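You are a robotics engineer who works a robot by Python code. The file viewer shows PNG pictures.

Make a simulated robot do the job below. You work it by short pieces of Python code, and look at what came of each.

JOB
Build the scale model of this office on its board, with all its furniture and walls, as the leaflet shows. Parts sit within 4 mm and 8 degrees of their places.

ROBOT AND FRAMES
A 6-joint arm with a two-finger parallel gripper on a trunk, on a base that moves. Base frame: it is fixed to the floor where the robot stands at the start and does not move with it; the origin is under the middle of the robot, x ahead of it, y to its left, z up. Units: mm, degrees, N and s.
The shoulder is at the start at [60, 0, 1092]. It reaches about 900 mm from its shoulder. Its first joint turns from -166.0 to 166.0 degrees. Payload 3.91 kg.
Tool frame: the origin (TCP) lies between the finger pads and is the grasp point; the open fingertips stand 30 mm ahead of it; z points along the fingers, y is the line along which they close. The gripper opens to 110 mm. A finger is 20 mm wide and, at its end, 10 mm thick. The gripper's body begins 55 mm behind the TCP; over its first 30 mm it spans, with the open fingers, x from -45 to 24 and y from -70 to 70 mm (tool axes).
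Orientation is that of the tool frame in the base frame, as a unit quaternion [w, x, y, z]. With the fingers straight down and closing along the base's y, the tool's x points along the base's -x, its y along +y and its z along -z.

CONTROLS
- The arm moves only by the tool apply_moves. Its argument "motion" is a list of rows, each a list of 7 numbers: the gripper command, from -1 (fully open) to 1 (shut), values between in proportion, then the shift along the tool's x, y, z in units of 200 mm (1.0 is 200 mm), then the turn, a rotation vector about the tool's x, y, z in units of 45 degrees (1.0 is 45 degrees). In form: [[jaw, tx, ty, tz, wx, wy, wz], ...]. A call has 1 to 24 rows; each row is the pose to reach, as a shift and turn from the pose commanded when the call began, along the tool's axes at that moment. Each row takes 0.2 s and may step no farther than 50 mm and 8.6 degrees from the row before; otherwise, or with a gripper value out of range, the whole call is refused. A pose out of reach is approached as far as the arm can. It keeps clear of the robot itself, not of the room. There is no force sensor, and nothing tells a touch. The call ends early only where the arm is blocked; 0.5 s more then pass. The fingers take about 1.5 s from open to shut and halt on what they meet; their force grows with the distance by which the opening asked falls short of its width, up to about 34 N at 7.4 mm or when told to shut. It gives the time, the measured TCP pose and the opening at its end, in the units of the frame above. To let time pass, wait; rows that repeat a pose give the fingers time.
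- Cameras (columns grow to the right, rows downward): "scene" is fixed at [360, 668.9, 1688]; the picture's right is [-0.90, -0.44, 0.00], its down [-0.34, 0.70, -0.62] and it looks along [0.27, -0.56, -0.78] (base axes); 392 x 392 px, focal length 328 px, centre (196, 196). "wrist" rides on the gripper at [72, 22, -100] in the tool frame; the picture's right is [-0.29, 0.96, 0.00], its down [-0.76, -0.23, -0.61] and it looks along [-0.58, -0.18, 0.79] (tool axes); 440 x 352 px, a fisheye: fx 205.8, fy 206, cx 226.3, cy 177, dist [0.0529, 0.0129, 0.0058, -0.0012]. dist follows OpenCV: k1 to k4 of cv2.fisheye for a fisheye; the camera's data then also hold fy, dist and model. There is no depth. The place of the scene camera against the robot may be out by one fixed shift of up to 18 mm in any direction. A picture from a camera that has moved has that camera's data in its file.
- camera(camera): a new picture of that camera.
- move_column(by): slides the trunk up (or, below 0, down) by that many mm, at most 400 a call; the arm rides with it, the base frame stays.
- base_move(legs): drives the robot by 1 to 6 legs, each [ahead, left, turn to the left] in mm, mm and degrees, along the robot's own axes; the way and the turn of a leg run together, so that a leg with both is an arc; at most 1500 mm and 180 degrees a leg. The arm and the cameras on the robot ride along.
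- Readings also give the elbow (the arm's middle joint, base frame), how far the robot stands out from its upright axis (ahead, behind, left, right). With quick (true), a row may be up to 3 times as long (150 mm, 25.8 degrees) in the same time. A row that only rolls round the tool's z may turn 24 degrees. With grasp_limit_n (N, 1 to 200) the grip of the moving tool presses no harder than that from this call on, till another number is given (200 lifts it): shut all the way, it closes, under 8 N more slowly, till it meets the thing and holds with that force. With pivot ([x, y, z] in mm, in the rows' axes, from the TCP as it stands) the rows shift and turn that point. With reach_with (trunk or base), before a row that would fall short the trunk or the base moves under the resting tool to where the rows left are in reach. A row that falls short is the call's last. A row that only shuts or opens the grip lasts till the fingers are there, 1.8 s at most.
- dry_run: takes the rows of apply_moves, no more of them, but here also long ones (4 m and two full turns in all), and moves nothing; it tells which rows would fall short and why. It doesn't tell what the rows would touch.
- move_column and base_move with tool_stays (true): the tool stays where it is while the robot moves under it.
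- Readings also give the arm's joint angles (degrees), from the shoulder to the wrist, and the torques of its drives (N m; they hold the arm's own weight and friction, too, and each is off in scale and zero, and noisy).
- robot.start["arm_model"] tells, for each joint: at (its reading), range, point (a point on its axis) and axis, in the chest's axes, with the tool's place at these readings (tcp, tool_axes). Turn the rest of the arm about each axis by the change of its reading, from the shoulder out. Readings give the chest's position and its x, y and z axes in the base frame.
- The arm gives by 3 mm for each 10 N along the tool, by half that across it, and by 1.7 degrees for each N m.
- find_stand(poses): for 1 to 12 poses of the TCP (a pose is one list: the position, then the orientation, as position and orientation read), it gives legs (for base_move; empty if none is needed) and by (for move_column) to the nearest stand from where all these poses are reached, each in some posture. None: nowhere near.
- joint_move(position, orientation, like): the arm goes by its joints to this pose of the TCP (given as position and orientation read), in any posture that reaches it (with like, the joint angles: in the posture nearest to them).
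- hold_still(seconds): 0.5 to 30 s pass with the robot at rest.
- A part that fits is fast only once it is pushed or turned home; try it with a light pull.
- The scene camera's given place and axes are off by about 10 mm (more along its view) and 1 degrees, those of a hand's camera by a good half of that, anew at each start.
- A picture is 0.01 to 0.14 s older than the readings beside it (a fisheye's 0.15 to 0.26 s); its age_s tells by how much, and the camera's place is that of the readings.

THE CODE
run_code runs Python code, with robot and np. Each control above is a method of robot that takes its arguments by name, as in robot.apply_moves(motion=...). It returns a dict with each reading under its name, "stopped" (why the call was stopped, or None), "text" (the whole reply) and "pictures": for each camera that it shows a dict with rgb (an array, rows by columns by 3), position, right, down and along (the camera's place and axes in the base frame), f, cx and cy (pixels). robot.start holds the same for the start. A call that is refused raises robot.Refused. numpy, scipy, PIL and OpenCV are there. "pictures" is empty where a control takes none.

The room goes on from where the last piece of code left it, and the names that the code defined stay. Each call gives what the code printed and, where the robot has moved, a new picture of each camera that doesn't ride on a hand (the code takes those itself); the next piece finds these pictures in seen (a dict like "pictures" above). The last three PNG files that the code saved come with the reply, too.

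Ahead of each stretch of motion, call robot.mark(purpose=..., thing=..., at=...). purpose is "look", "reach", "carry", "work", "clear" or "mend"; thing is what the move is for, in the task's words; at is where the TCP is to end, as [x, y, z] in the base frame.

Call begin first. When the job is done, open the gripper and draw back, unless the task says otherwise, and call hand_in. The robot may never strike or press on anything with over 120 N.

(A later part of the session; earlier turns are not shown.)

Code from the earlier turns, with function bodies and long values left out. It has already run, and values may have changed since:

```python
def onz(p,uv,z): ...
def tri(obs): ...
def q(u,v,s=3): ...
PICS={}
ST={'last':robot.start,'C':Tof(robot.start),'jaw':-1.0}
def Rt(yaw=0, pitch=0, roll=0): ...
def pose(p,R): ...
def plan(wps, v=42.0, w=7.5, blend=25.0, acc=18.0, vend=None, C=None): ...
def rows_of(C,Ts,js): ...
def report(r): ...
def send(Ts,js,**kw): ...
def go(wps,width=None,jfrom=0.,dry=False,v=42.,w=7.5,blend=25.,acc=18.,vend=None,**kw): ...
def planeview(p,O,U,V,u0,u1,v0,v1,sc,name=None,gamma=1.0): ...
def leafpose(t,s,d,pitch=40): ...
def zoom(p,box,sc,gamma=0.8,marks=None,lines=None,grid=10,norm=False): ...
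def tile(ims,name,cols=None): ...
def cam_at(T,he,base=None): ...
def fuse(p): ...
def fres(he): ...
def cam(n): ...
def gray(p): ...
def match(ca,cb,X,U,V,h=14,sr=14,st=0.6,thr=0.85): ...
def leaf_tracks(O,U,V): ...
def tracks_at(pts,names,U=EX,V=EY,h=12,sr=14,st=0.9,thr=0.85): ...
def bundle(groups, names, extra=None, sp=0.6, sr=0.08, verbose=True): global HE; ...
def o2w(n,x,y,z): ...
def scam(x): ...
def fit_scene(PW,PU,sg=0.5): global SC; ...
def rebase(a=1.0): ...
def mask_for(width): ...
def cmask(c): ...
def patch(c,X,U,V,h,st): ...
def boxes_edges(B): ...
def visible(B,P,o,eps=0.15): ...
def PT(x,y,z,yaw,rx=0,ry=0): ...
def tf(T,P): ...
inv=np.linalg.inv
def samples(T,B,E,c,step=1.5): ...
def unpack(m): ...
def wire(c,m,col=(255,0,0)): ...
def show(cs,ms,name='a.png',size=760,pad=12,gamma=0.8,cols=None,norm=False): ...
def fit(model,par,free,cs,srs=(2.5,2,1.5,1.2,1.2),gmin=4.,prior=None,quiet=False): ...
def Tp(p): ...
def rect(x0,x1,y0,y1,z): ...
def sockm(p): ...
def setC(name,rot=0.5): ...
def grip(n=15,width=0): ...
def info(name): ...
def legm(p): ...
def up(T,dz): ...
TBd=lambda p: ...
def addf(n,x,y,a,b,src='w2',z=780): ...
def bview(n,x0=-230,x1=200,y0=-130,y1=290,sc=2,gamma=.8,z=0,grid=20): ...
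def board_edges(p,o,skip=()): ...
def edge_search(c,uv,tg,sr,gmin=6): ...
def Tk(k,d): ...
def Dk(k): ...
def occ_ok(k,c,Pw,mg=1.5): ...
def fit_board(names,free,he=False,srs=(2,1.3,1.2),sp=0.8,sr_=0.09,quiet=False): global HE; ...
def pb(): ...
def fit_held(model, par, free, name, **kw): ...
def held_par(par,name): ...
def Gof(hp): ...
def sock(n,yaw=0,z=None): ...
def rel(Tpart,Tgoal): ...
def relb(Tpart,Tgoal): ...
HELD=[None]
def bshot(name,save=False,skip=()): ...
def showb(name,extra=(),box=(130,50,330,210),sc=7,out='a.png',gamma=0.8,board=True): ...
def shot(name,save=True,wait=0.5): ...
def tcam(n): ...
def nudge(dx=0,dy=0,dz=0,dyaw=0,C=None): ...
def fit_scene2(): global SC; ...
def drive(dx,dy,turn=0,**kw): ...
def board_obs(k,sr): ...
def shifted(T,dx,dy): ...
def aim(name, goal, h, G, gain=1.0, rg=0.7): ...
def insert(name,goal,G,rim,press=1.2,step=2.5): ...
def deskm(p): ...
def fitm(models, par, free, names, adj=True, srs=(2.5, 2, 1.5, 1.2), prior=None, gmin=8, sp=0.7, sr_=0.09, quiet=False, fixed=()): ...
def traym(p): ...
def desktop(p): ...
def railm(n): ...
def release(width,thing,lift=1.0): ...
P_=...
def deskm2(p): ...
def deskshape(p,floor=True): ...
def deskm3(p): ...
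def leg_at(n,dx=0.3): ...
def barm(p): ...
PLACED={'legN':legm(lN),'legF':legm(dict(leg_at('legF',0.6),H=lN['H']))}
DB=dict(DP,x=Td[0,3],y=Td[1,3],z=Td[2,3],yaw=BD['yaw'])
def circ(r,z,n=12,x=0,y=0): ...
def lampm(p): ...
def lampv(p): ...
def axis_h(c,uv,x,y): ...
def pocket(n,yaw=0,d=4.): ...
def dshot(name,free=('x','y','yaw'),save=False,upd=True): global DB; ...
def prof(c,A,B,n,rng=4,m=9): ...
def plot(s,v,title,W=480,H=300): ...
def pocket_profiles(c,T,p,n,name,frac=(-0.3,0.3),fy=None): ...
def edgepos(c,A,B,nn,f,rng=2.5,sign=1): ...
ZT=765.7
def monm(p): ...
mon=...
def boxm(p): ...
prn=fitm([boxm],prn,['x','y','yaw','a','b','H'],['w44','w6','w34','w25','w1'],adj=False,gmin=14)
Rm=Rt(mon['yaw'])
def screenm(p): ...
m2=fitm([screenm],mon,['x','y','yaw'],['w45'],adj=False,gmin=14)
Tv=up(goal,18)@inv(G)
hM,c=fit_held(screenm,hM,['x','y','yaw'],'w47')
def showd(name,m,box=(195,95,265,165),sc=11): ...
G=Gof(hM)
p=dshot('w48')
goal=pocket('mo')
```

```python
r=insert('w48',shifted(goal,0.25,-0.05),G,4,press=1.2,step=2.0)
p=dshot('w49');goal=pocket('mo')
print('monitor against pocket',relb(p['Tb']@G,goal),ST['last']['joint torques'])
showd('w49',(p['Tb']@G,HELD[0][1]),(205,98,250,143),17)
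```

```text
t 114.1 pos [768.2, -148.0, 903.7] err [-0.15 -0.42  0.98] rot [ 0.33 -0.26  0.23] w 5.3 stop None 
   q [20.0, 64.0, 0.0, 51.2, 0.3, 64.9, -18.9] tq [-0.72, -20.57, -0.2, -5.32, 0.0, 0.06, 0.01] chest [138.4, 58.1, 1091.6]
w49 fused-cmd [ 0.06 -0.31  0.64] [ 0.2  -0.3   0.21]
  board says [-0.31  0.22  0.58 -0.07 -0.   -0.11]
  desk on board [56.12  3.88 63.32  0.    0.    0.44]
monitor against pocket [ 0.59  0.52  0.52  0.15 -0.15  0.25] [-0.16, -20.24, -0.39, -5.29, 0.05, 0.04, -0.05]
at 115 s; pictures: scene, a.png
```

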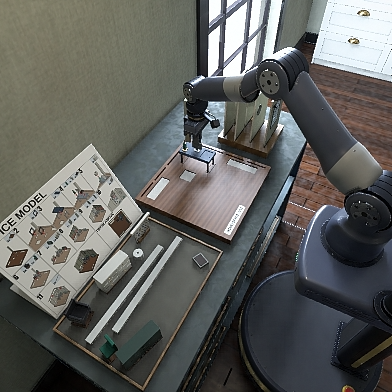

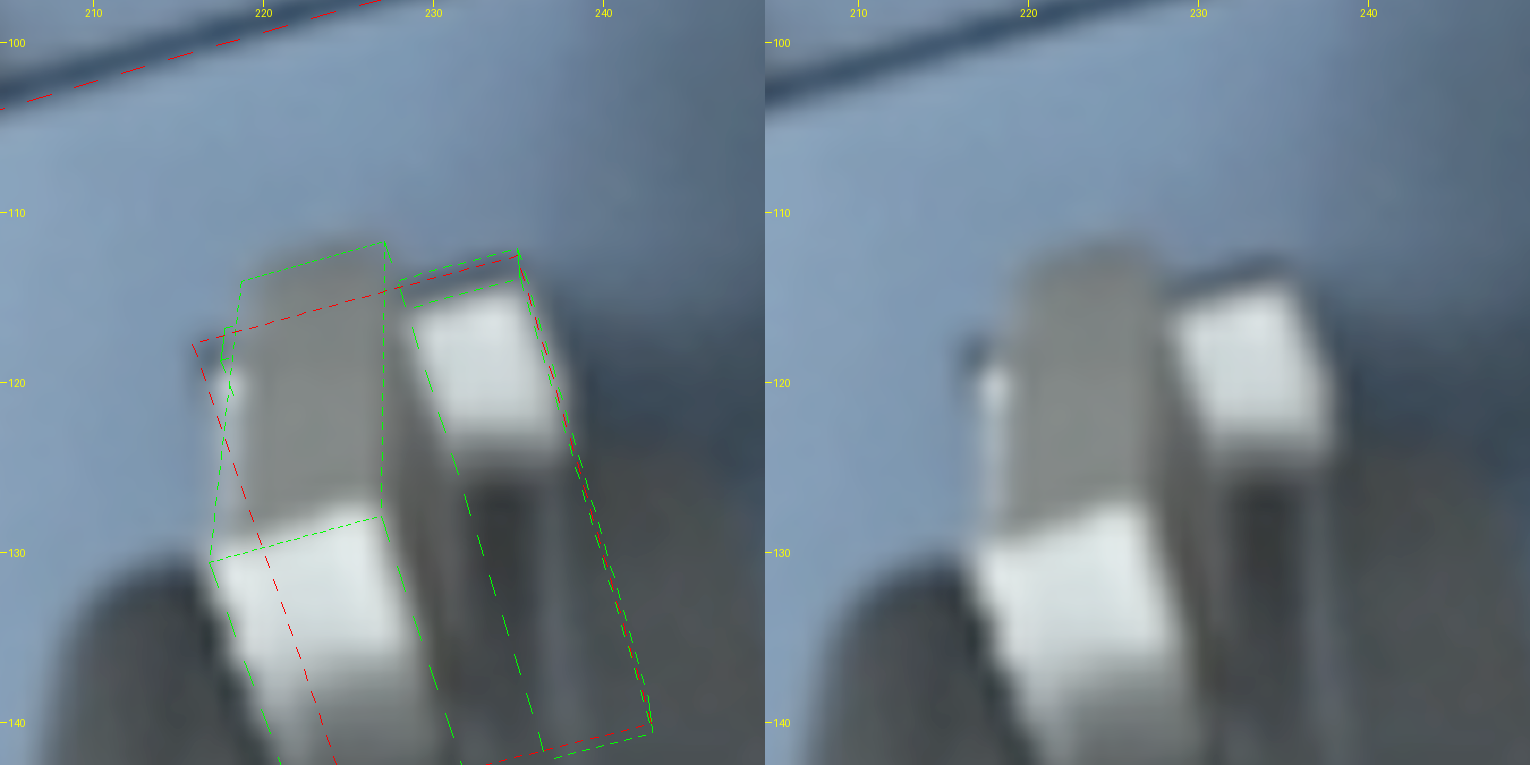

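```python
TM_=PICS['w49']['Tb']@G
setC('w49');ST['C'][2,3]-=1.8
release(18,'monitor',1.6)
PLACED['monitor']=(TM_,HELD[0][1]);HELD[0]=None
robot.mark(purpose='reach',thing='flat box for the desk',at=[575,222,801])
Rp=Rt(prn['yaw']+90)
r=go([up(ST['C'],36),pose([640,90,890],Rt(35)),pose([prn['x'],prn['y'],850],Rp),pose([prn['x']+1,prn['y'],816],Rp)],width=52,jfrom=1.3,blend=18,vend=3)
p=shot('w50',False);info('w50')
_=fitm([traym,railm('r1'),railm('r2')],P_,[],['w50']);print(p['Tb'][:3,3])
def topm(p):
    T,B=boxm(p);a,b=p['a']/2,p['b']/2;return T,B,rect(-a,a,-b,b,p['H'])
prn['H']=11.2
prn=fitm([topm],prn,['x','y','yaw','a','b','H'],['w44','w50','w25','w34'],adj=False,gmin=14,srs=(2,1.5,1.2))
show(['w50','w44'],boxm(prn),size=800)
```

```text
t 115.5 pos [767.9, -147.5, 903.7] err [-0.2   0.17 -0.03] rot [0.15 0.01 0.18] w 18.3 stop None 
   q [20.0, 63.8, 0.0, 51.4, 0.2, 64.8, -18.8] tq [0.12, -22.81, -0.31, -6.53, -0.03, 0.0, -0.04] chest [138.7, 58.1, 1091.5]
t 119.8 pos [576.0, 222.0, 814.3] err [ 0.25  0.17 -1.7 ] rot [ 0.    0.   -0.22] w 52.2 stop None 
   q [-23.3, 54.1, 0.0, 97.4, 0.0, 28.4, -39.4] tq [0.66, -16.73, -0.29, -3.07, -0.06, -0.08, -0.05] chest [138.4, 60.1, 1091.7]
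w50 fused-cmd [ 0.26  0.38 -2.06] [-0.02  0.1  -0.22]
 res 0.1
   w50 350 [ 0.07  0.11  0.45 -0.02 -0.03  0.08]
[576.08 222.32 814.39]
x=574.67(0.05) y=222.53(0.06) yaw=-27.03(0.21) a=42.13(0.11) b=32.13(0.11) H=11.33(0.09) res 0.2
   w44 60 
   w50 87 
   w25 35 
   w34 41
at 120 s; pictures: scene, a.png
```

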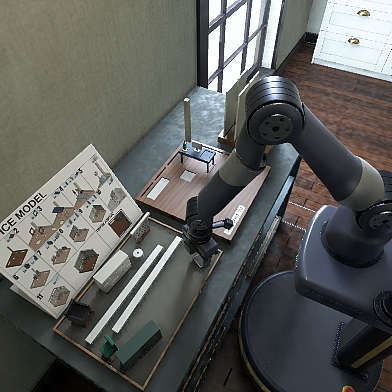

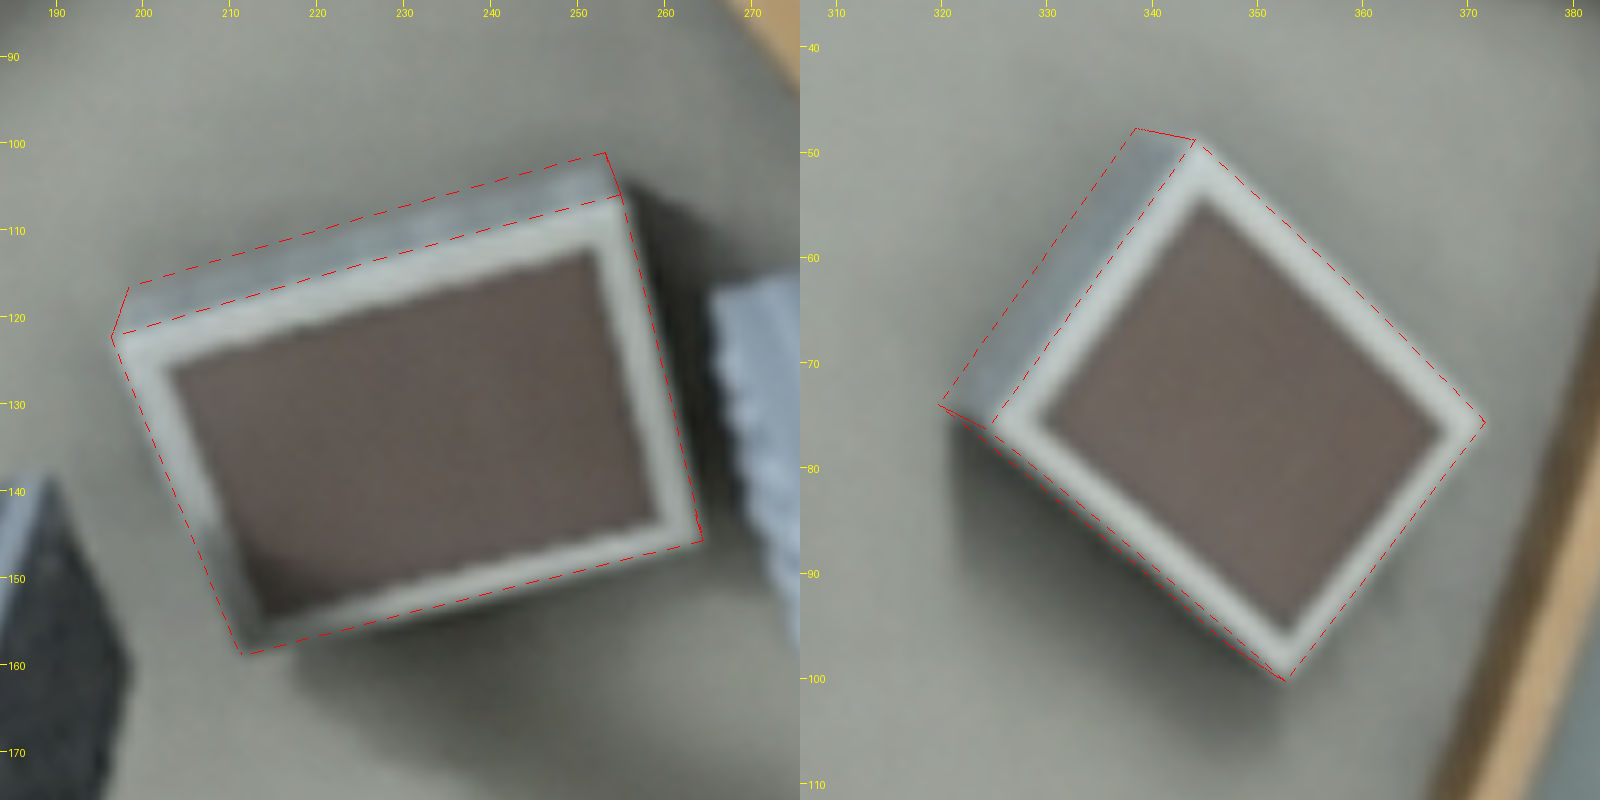

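```python
setC('w50',0.7)
r=go(pose([prn['x']+0.5,prn['y']-0.2,800.6],Rt(prn['yaw']+90)),v=7,acc=5)
r=grip(15)
p=shot('w51',False,wait=0);info('w51')
_=fitm([traym,railm('r1'),railm('r2')],P_,[],['w51']);print(p['Tb'][:3,3])
hP=held_par(prn,'w51');hP.update(rx=0,ry=0);print({k:round(hP[k],2) for k in('x','y','z','yaw')})
hP,c=fit_held(topm,hP,['x','y','yaw'],'w51',gmin=14)
show([c],boxm(hP),size=800)
```

```text
t 121.2 pos [573.9, 221.3, 800.4] err [-1.27 -1.03 -0.2 ] rot [-0.06  0.1  -0.3 ] w 52.2 stop None 
   q [-23.4, 56.0, 0.0, 97.2, 0.0, 26.8, -39.2] tq [-0.04, -17.81, -0.32, -3.12, -0.09, -0.02, -0.02] chest [138.5, 60.1, 1091.7]
t 122.5 pos [573.6, 221.1, 800.1] err [-1.57 -1.23 -0.5 ] rot [-0.14 -0.22  0.37] w 41.4 stop None 
   q [-23.4, 56.0, 0.0, 97.3, -0.2, 26.5, -39.5] tq [0.56, -17.52, -0.35, -2.75, 0.02, 0.02, -0.08] chest [138.5, 60.1, 1091.7]
w51 fused-cmd [-1.49 -0.64 -0.3 ] [-0.12 -0.23  0.26]
 res 0.12
   w51 375 [ 0.5   1.48  1.38 -0.01 -0.03  0.06]
[574.18 223.17 801.68]
{'x': np.float64(-0.35), 'y': np.float64(-0.54), 'z': np.float64(-35.98), 'yaw': np.float64(-90.32)}
x=0.31(0.09) y=-0.03(0.56) yaw=-90.54(0.42) n [75] res 0.10230878919315387
at 123 s; pictures: scene, a.png
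```

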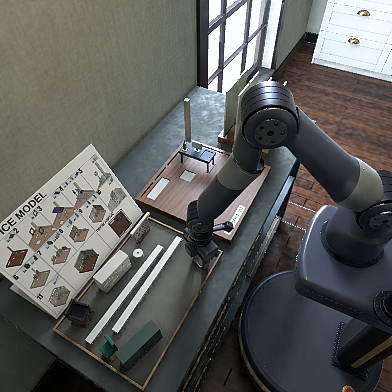

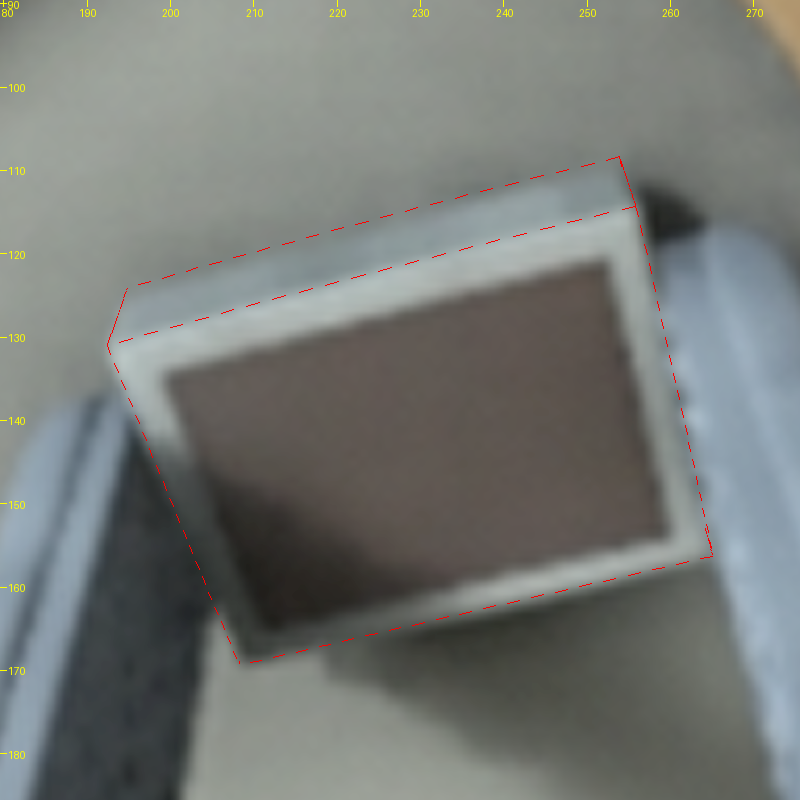

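```python
hP.update(z=-35.5,yaw=-90.3,y=-0.1);hP,c=fit_held(topm,hP,['x'],'w51',gmin=14)
G=Gof(hP);HELD[0]=(G,boxm(hP)[1])
goal=pocket('pr',-90);Tv=up(goal,17)@inv(G);print(Tv[:3,3])
ST['C']=pose((PICS['w51']['Tb'][:3,3]+PICS['w51']['Tf'][:3,3])/2,ST['C'][:3,:3])
robot.mark(purpose='carry',thing='flat box for the desk',at=list((goal@inv(G))[:3,3].round()))
r=go([up(ST['C'],50),pose([660,0,915],Rt(15)),up(shifted(Tv,-14,22),16),Tv],blend=22,vend=2.5)
p=dshot('w52',('x','y','z','yaw'),True)
h_,c=fit_held(topm,hP,['x','y','yaw','z'],'w52',gmin=14)
print('box against pocket',relb(p['Tb']@G,pocket('pr',-90)))
showd('w52',(p['Tb']@G,HELD[0][1]),(180,90,275,185),8.5)
```

```text
x=0.10(0.08) n [75] res 0.08529577091227192
[ 728.5  -142.9   900.02]
t 126.7 pos [729.5, -143.7, 900.1] err [ 1.   -0.8   0.08] rot [-0.23  0.    0.2 ] w 41.4 stop None 
   q [20.8, 59.0, 0.0, 62.3, -0.1, 58.6, -19.7] tq [0.04, -21.56, -0.41, -6.02, -0.12, -0.02, -0.01] chest [139.1, 58.6, 1091.5]
w52 fused-cmd [ 2.21 -1.06  0.02] [-0.14 -0.02  0.2 ]
  board says [-0.28  0.13  0.23 -0.09 -0.05 -0.04]
  desk on board [55.92  3.94 63.87  0.    0.   -0.02]
x=0.73(0.55) y=0.11(0.73) yaw=-90.71(0.67) z=-36.23(0.95) n [54] res 0.1033619818342473
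box against pocket [ 2.21 -1.37 16.71 -0.22 -0.08  0.61]
at 127 s; pictures: scene, w52.png, a.png
```

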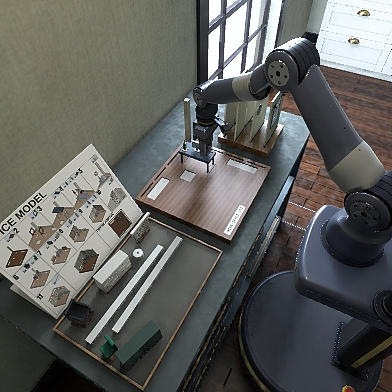

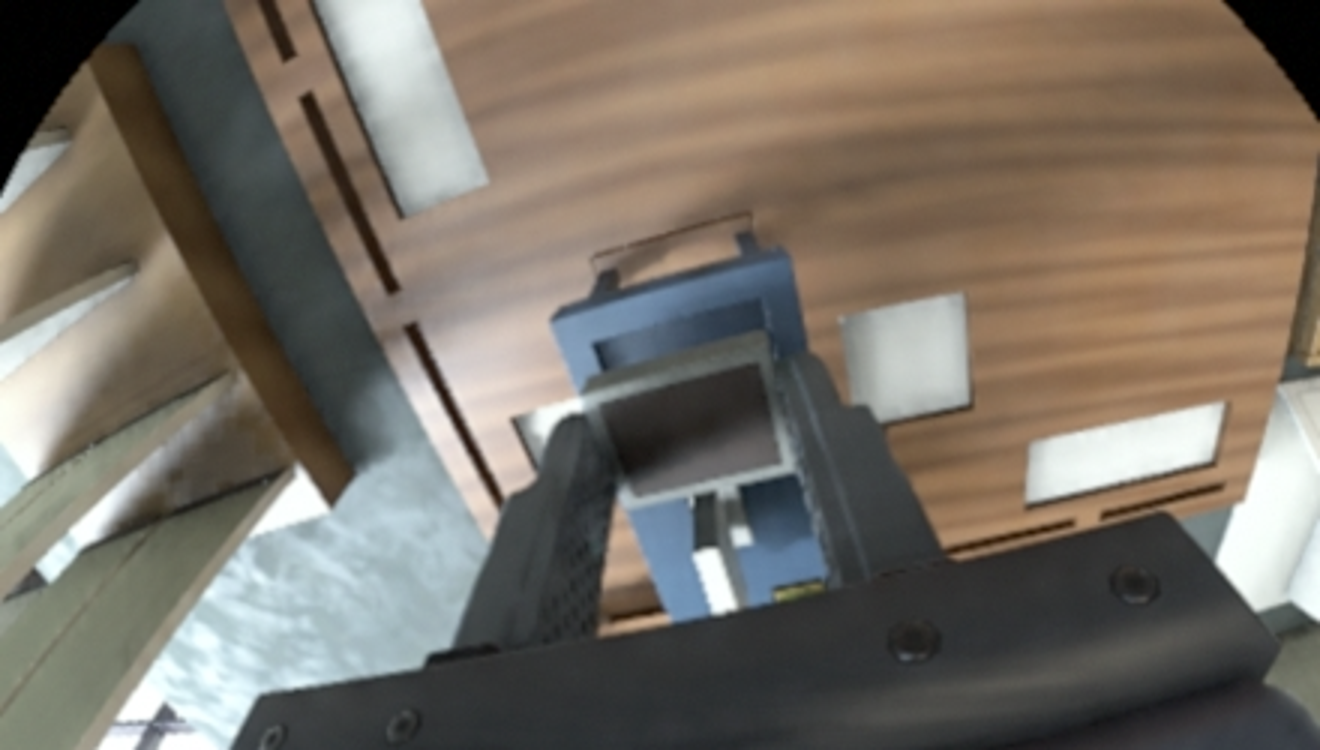

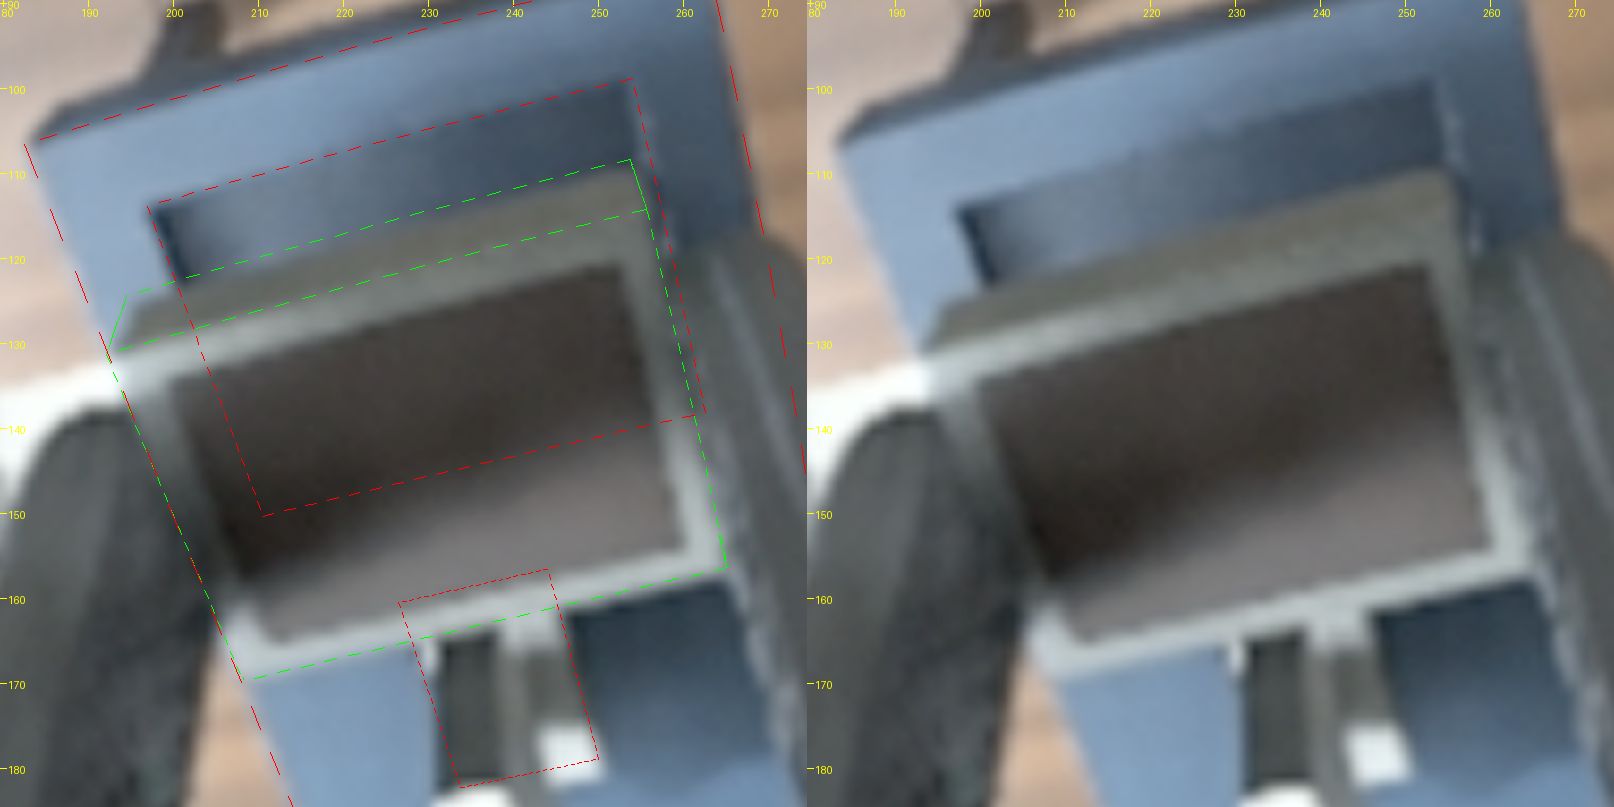

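```python
hP.update(z=-34.7,H=10.0,a=42.2,b=32.2,yaw=-90.45,y=0.0);hP,c=fit_held(topm,hP,['x'],'w52',gmin=14)
G=Gof(hP);HELD[0]=(G,boxm(hP)[1]);goal=pocket('pr',-90);print(relb(PICS['w52']['Tb']@G,goal))
r=go(aim('w52',shifted(goal,0.6,-0.3),6.3,G),v=5,acc=4)
p=dshot('w53');goal=pocket('pr',-90)
print('box against pocket',relb(p['Tb']@G,goal),ST['last']['joint torques'])
showd('w53',(p['Tb']@G,HELD[0][1]),(180,90,275,185),8.5)
```

```text
x=0.62(0.12) n [55] res 0.1268435426505657
[ 2.73 -1.26 17.51 -0.22 -0.08  0.46]
t 128.2 pos [725.4, -141.9, 890.3] err [-1.04  0.06  1.49] rot [-0.16  0.06  0.06] w 41.4 stop None 
   q [20.8, 59.4, 0.0, 63.3, -0.1, 57.2, -19.1] tq [-0.25, -21.69, -0.27, -5.75, -0.04, -0.07, 0.02] chest [139.2, 58.6, 1091.5]
w53 fused-cmd [-0.52  0.66  0.99] [-0.18  0.04  0.06]
  board says [ 0.78 -0.71  0.96 -0.09 -0.05 -0.09]
  desk on board [55.92  3.96 63.87  0.    0.    0.14]
box against pocket [-1.14  0.58  7.99 -0.12  0.04 -0.2 ] [0.28, -21.48, -0.4, -5.99, -0.06, 0.02, -0.05]
at 129 s; pictures: scene, a.png
```

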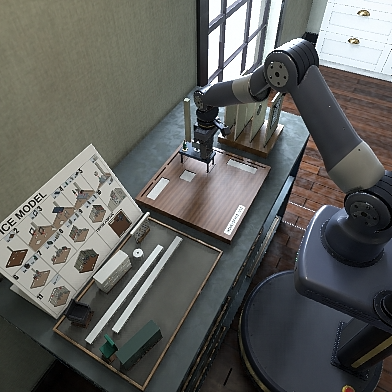

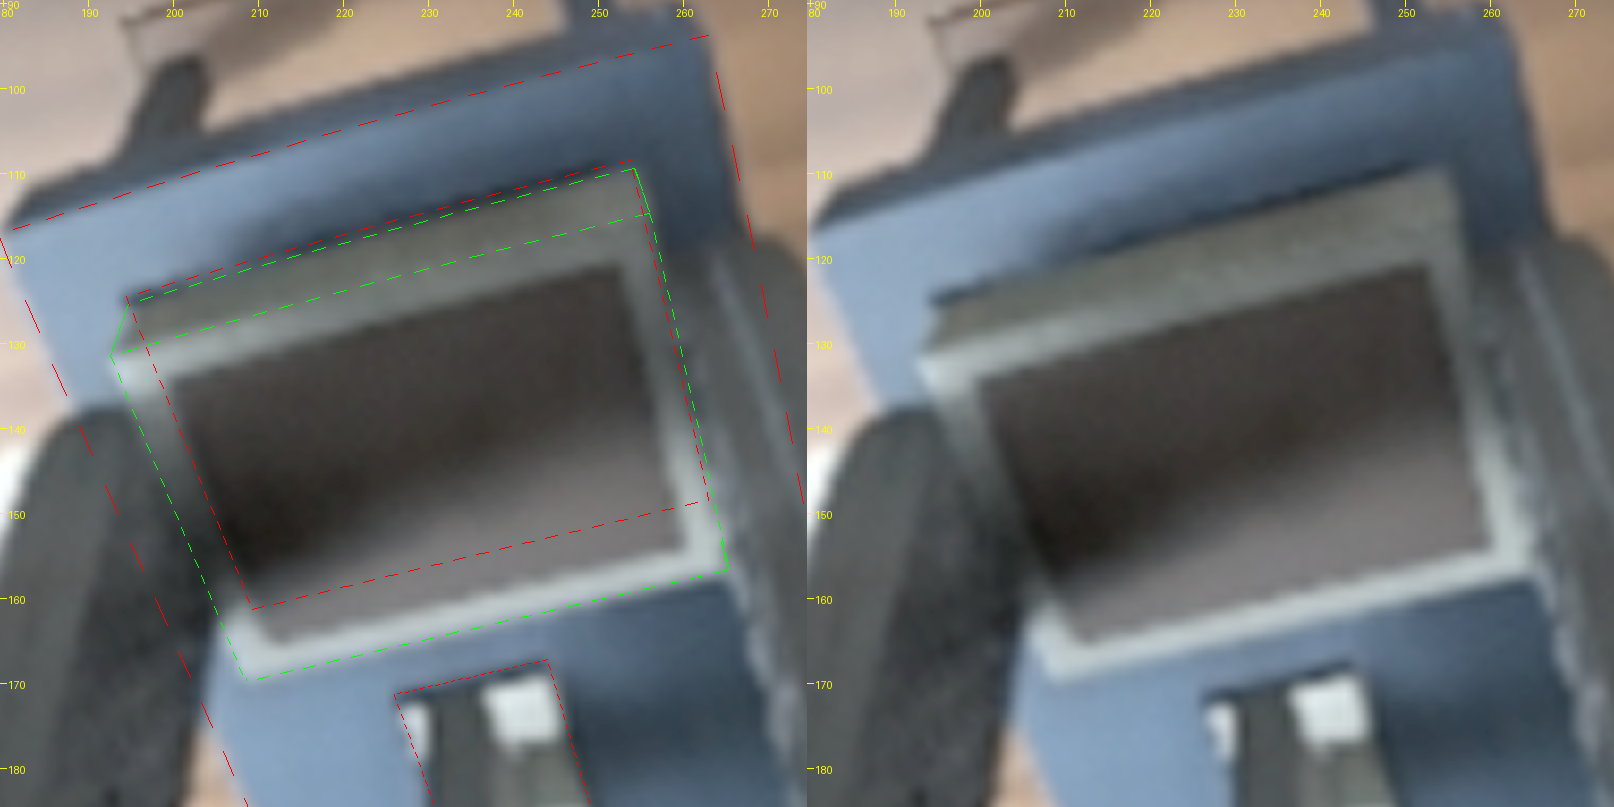

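```python
r=go(aim('w53',shifted(goal,0.1,0.0),5.4,G,gain=0.8),v=1.5,acc=3)
p=dshot('w54');goal=pocket('pr',-90);e=relb(p['Tb']@G,goal)
print('box against pocket',e,ST['last']['joint torques'])
if np.abs(e[:2]-[0.1,0]).max()<0.7:
    r=insert('w54',shifted(goal,0.1+0.3*(e[0]-0.1),0.3*e[1]),G,4,press=1.0,step=2.0)
    p=dshot('w55');goal=pocket('pr',-90)
    print('box against pocket',relb(p['Tb']@G,goal),ST['last']['joint torques'])
showd(list(PICS)[-1],(p['Tb']@G,HELD[0][1]),(180,90,275,185),8.5)
```

```text
t 129.4 pos [727.5, -143.6, 888.0] err [ 0.1  -1.1   1.78] rot [ 0.33 -0.14 -0.08] w 41.4 stop None 
   q [21.1, 59.9, 0.0, 62.8, 0.7, 57.5, -19.9] tq [0.2, -21.06, -0.21, -6.12, -0.05, 0.09, -0.06] chest [139.2, 58.5, 1091.5]
w54 fused-cmd [ 0.87 -1.31  1.13] [ 0.34 -0.06 -0.13]
  board says [-0.11  0.83  1.57 -0.03 -0.04 -0.04]
  desk on board [56.04  3.98 63.87  0.    0.    0.07]
box against pocket [ 0.29  0.    6.16  0.55 -0.06 -0.15] [0.15, -21.4, -0.33, -5.77, -0.09, -0.01, -0.02]
t 131.3 pos [727.3, -142.2, 884.2] err [-0.    0.07  5.14] rot [ 0.14 -0.19 -0.18] w 41.3 stop None 
   q [20.9, 60.3, 0.0, 63.0, 0.2, 56.4, -19.4] tq [-0.14, -16.12, -0.3, -3.28, -0.05, -0.27, 0.0] chest [138.6, 58.8, 1091.7]
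w55 fused-cmd [0.66 0.05 4.9 ] [ 0.17 -0.27 -0.19]
  board says [-0.21 -0.15 -0.11 -0.01 -0.03 -0.1 ]
  desk on board [56.06  4.09 63.87  0.    0.    0.07]
box against pocket [-0.06  0.17  1.09  0.02 -0.22 -0.15] [0.09, -16.33, -0.19, -3.71, 0.0, -0.17, -0.05]
at 132 s; pictures: scene, a.png
```

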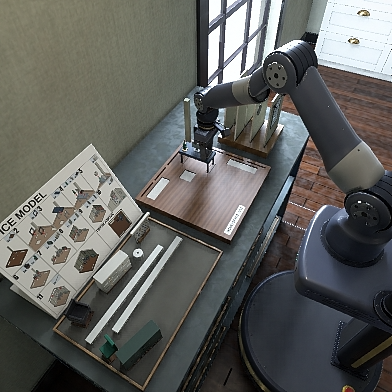

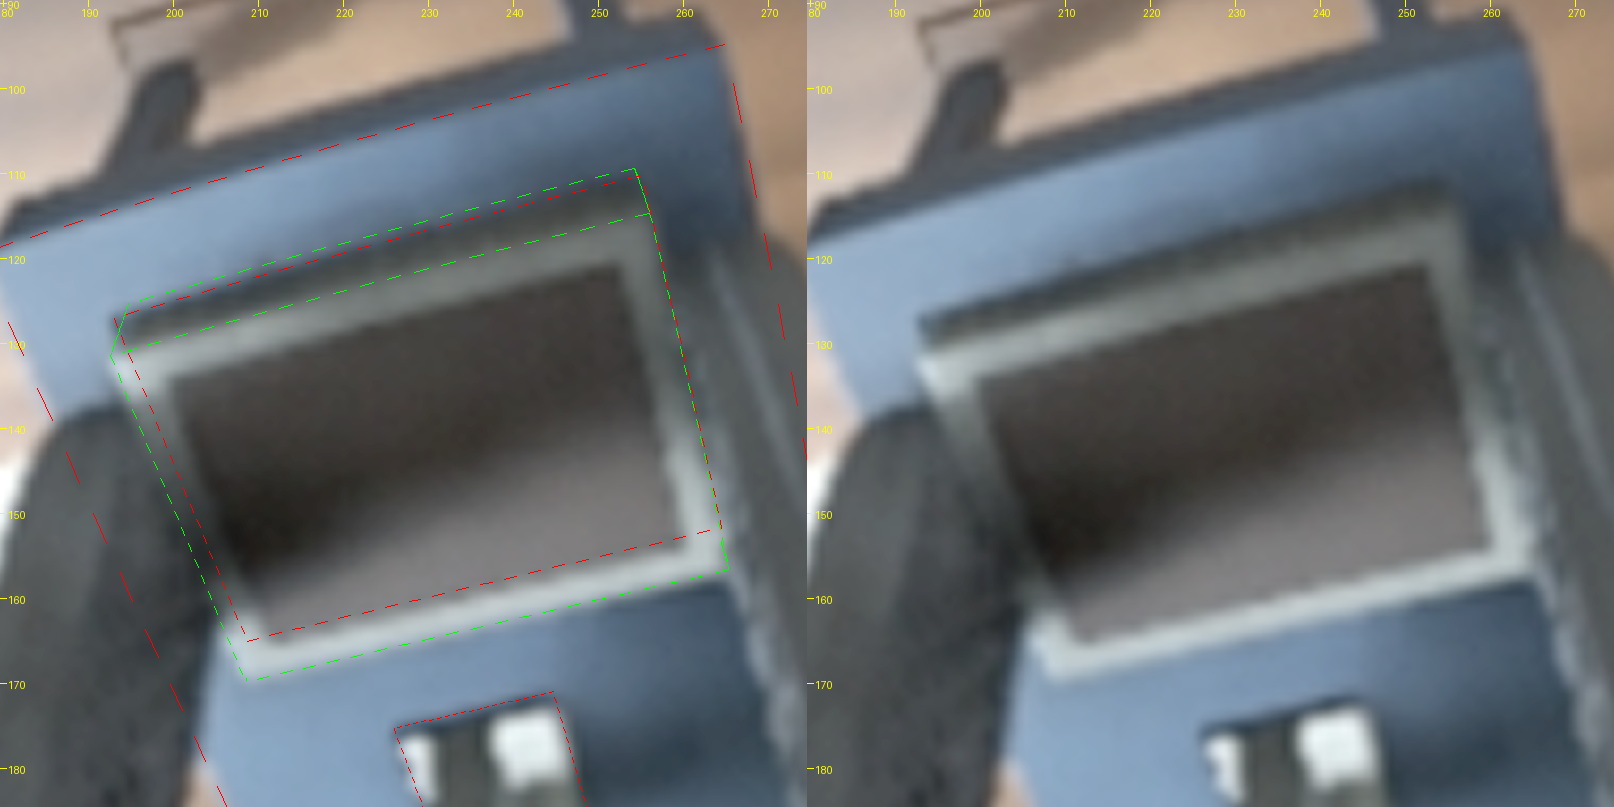

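```python
def cylfit(p):
    r=p['r'];return PT(p['x'],p['y'],p['z'],0),[],circ(r/np.cos(np.pi/12)**.67,p['H'],12)
def cylv(p): return PT(p['x'],p['y'],p['z'],0),[],circ(p['r'],p['H'],24)+circ(p['r'],0,24)+circ(2.3,p['H'],8)
X,e=tri([(cam('w20'),q(952,207)),(cam('w44'),q(477,408)),(cam('w25'),q(203,478)),(cam('w7'),q(102,243)),(cam('w6'),q(513,602))]);print(X,e)
shade=dict(x=X[0],y=X[1],z=ZT,H=X[2]-ZT,r=13.5)
shade=fitm([cylfit],shade,['x','y','H','r'],['w20','w21','w44'],adj=False,gmin=14)
show(['w20','w21','w44','w25'],cylv(shade),size=450)
print(tri([(cam('w20'),q(1170,182)),(cam('w44'),q(466,607))]),tri([(cam('w20'),q(1168,308)),(cam('w44'),q(362,593))]),onz(cam('w20'),[q(1038,150),q(1047,246)],ZT+6),onz(cam('w6'),[q(775,507),q(580,551)],ZT+1))
def chestm(p):
    a,b=p['a']/2,p['b']/2;return Tp(p),[(-p['A']/2,p['A']/2,-p['B']/2,p['B']/2,0,6),(p['ox']-a,p['ox']+a,-b,b,6,p['H'])]
chest=dict(x=780,y=379,z=ZT,yaw=-10,A=36.3,B=108.8,a=33,b=106,ox=0,H=69)
show(['w20','w44','w7','w6','w25','s0'],chestm(chest),'b.png',size=520,cols=3)
```

```text
[757.9  291.25 786.91] [0.7, 0.5, 0.3, 0.2, 0.5]
x=758.53(0.30) y=292.54(0.30) H=22.12(0.71) r=15.24(0.09) res 0.26
   w20 21 
   w21 30 
   w44 12 
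(array([760.76, 343.53, 826.94]), [0.3, 0.3]) (array([793.8 , 333.48, 832.87]), [0.3, 0.3]) [[755.37 333.11 771.7 ]
 [789.42 327.3  771.7 ]] [[774.82 439.37 766.7 ]
 [755.86 333.31 766.7 ]]
at 132 s; pictures: a.png, b.png
```

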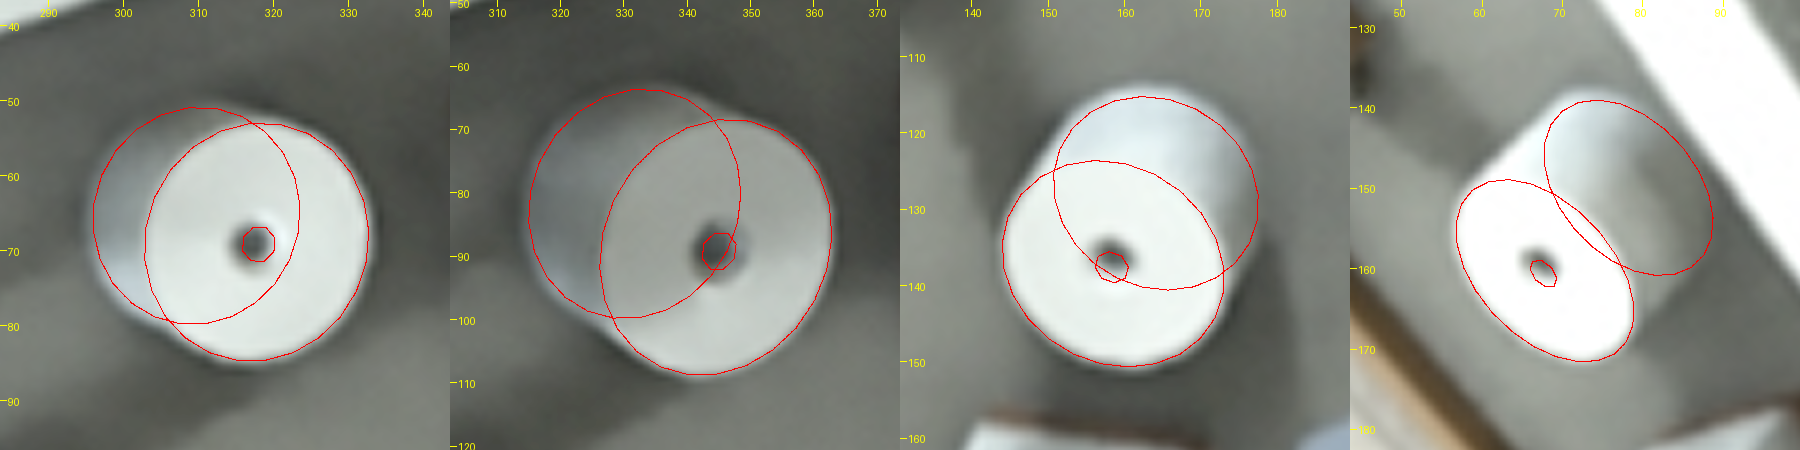

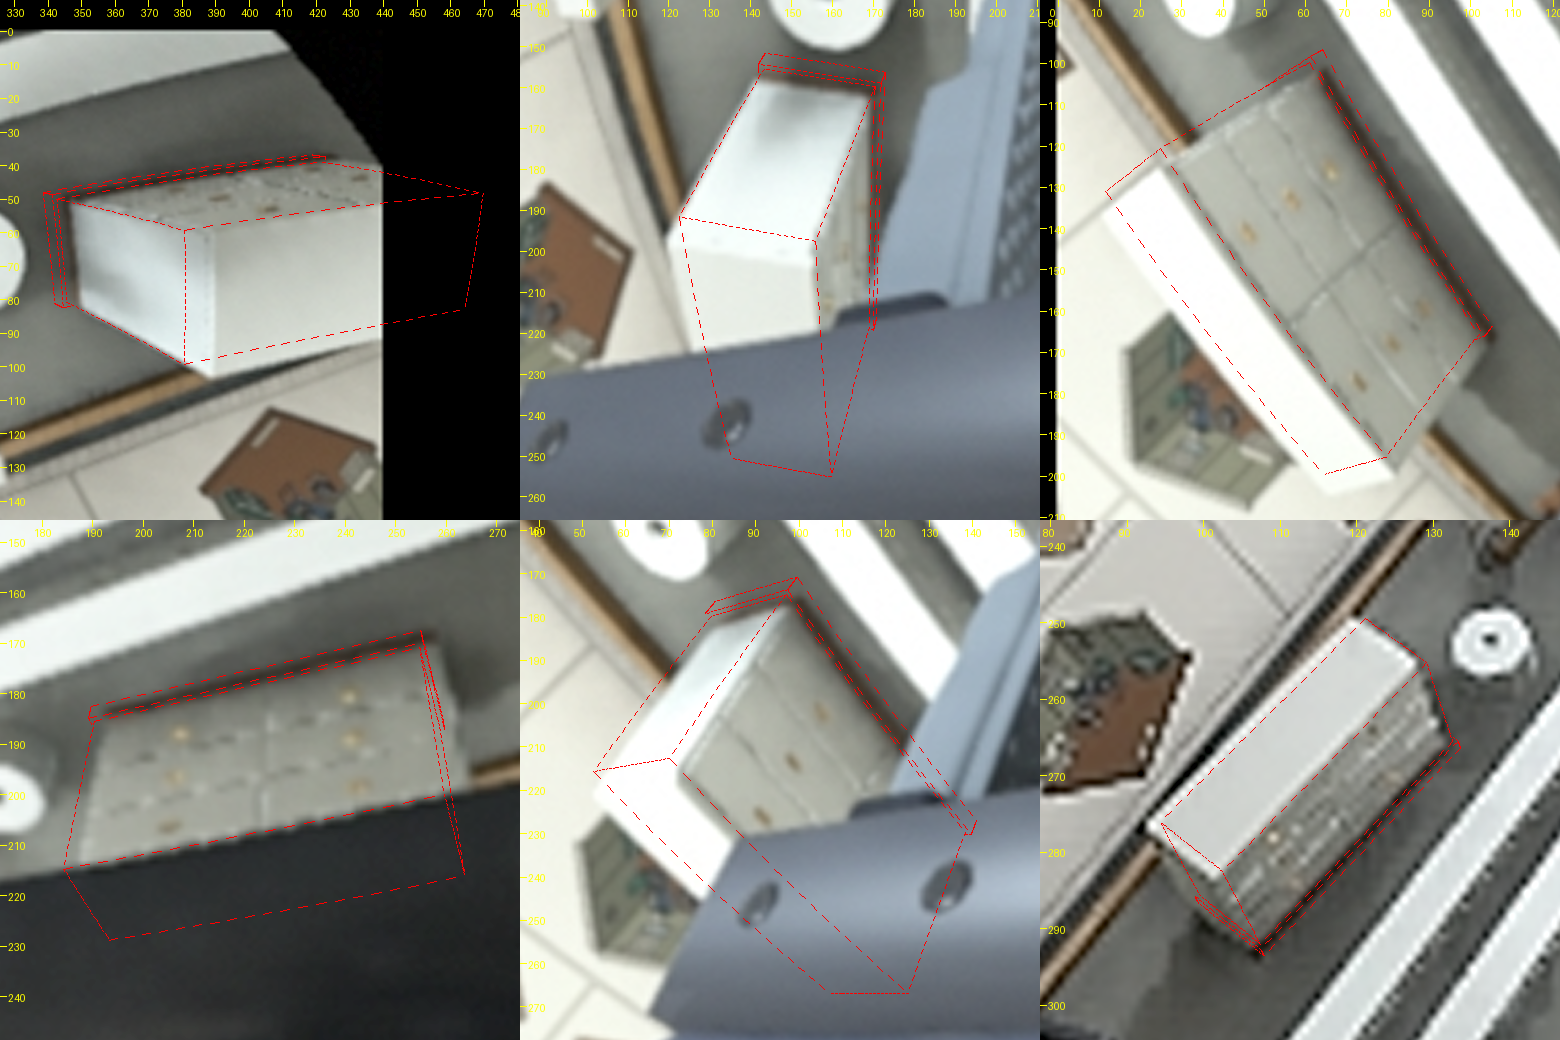

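```python
TP_=PICS['w55']['Tb']@G
setC('w55');ST['C'][2,3]-=4.0
release(52,'flat box',3.8)
PLACED['box']=(TP_,HELD[0][1]);HELD[0]=None
robot.mark(purpose='reach',thing='lamp shade',at=[758,292,804])
Rs=Rt(92)
r=go([up(ST['C'],25),pose([745,200,905],Rt(70)),pose([758.3,292,885],Rs),pose([758.3,292,826],Rs)],width=42,jfrom=1.3,blend=15,vend=3)
p=shot('w56',True);info('w56')
_=fitm([traym,railm('r1'),railm('r2')],P_,[],['w56']);print(p['Tb'][:3,3])
shade=fitm([cylfit],shade,['x','y','H','r'],['w20','w21','w44','w56'],adj=False,gmin=14)
show(['w56'],cylv(shade),size=700)
```

```text
t 132.5 pos [727.1, -142.5, 883.7] err [-0.66 -0.13  0.04] rot [-0.05 -0.16  0.19] w 52.3 stop None 
   q [20.8, 60.1, 0.0, 63.4, 0.0, 56.4, -19.5] tq [-0.37, -19.99, -0.24, -5.14, 0.04, -0.05, 0.0] chest [139.1, 58.6, 1091.5]
t 137.0 pos [756.9, 293.3, 825.6] err [-1.4  1.3 -0.4] rot [-0.16  0.16  0.11] w 41.4 stop None 
   q [-22.6, 71.6, 0.0, 50.6, -0.1, 57.9, -69.3] tq [0.28, -23.64, -0.08, -5.8, -0.1, -0.01, -0.03] chest [137.5, 59.6, 1092.5]
w56 fused-cmd [-2.    1.7  -0.53] [-0.09  0.16  0.07]
 res 0.25
   w56 241 [ 0.56 -0.74 -0.69 -0.01 -0.01  0.06]
[756.86 292.96 824.78]
x=758.50(0.11) y=292.47(0.15) H=22.12(0.32) r=15.24(0.05) res 0.41
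   w20 22 
   w21 30 
   w44 12 
   w56 28
at 138 s; pictures: scene, w56.png, a.png
```

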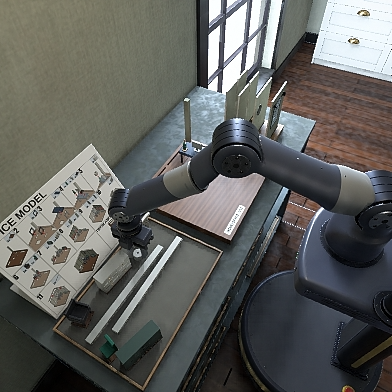

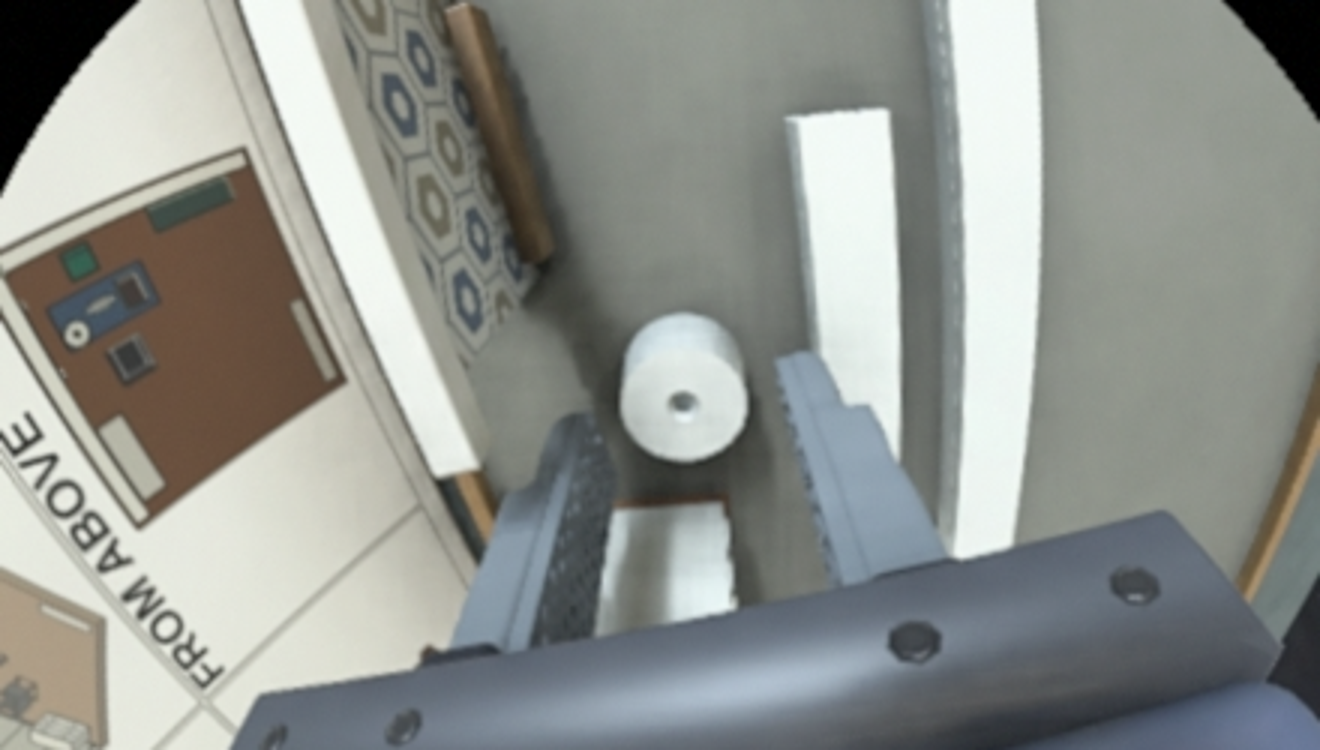

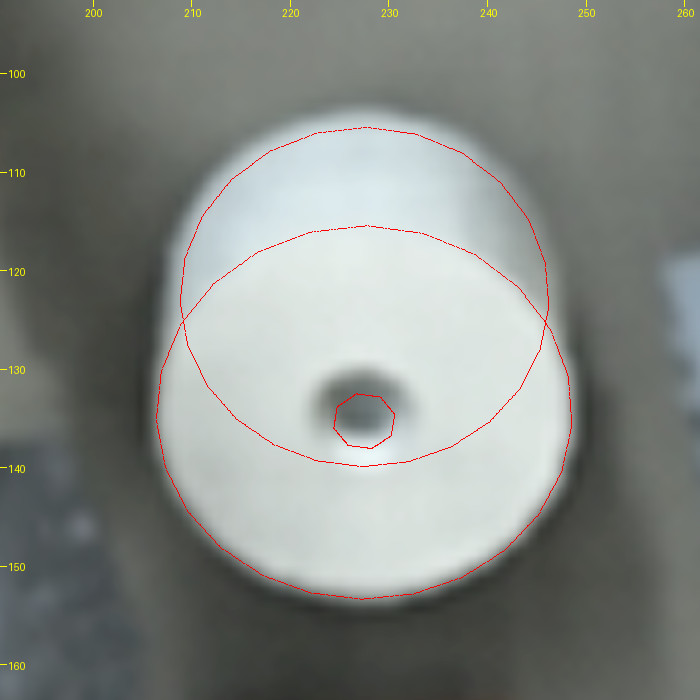

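```python
setC('w56',0.7)
r=go(pose([758.2,292.3,805.5],Rs),v=9,acc=5,vend=2)
r=grip(12)
p=shot('w57',False,wait=0);info('w57')
_=fitm([traym,railm('r1'),railm('r2')],P_,[],['w57']);print(p['Tb'][:3,3])
def cylv(p): return PT(p['x'],p['y'],p['z'],0,p.get('rx',0),p.get('ry',0)),[],circ(p['r'],p['H'],24)+circ(p.get('rb',p['r']),0,24)+circ(3.6,p['H'],12)
hS=held_par(dict(shade,yaw=92),'w57');hS.update(rx=0,ry=0,yaw=0,rb=16.2);print({k:round(hS[k],2) for k in('x','y','z')})
hS,c=fit_held(cylfit,hS,['x','y'],'w57',gmin=14)
tile([zoom(c,(190,100,270,180),10,0.9,lines=wire(c,cylv(hS))),zoom(c,(190,100,270,180),10,1.5,norm=True)],'a.png')
```

```text
t 138.9 pos [757.8, 290.9, 806.3] err [-0.4 -1.4  0.8] rot [-0.16  0.16  0.11] w 41.4 stop None 
   q [-22.5, 73.9, 0.0, 49.4, -0.1, 56.8, -69.5] tq [-0.05, -23.3, -0.27, -5.68, -0.12, -0.07, 0.0] chest [137.5, 59.6, 1092.5]
t 140.5 pos [757.8, 292.3, 806.5] err [-0.4  0.   1. ] rot [-0.41  0.07 -0.06] w 29.1 stop None 
   q [-22.6, 73.9, 0.0, 49.2, -0.2, 56.9, -69.3] tq [0.23, -23.06, -0.4, -6.13, -0.09, 0.06, -0.01] chest [137.5, 59.6, 1092.5]
w57 fused-cmd [-0.15 -0.13  0.63] [-0.33  0.08 -0.05]
 res 0.25
   w57 281 [ 0.73 -0.14  1.02 -0.03 -0.04  0.21]
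[758.77 292.02 807.15]
{'x': np.float64(0.72), 'y': np.float64(0.22), 'z': np.float64(-41.44)}
x=0.49(0.23) y=0.15(0.34) n [22] res 0.09748889553285761
at 141 s; pictures: scene, a.png
```

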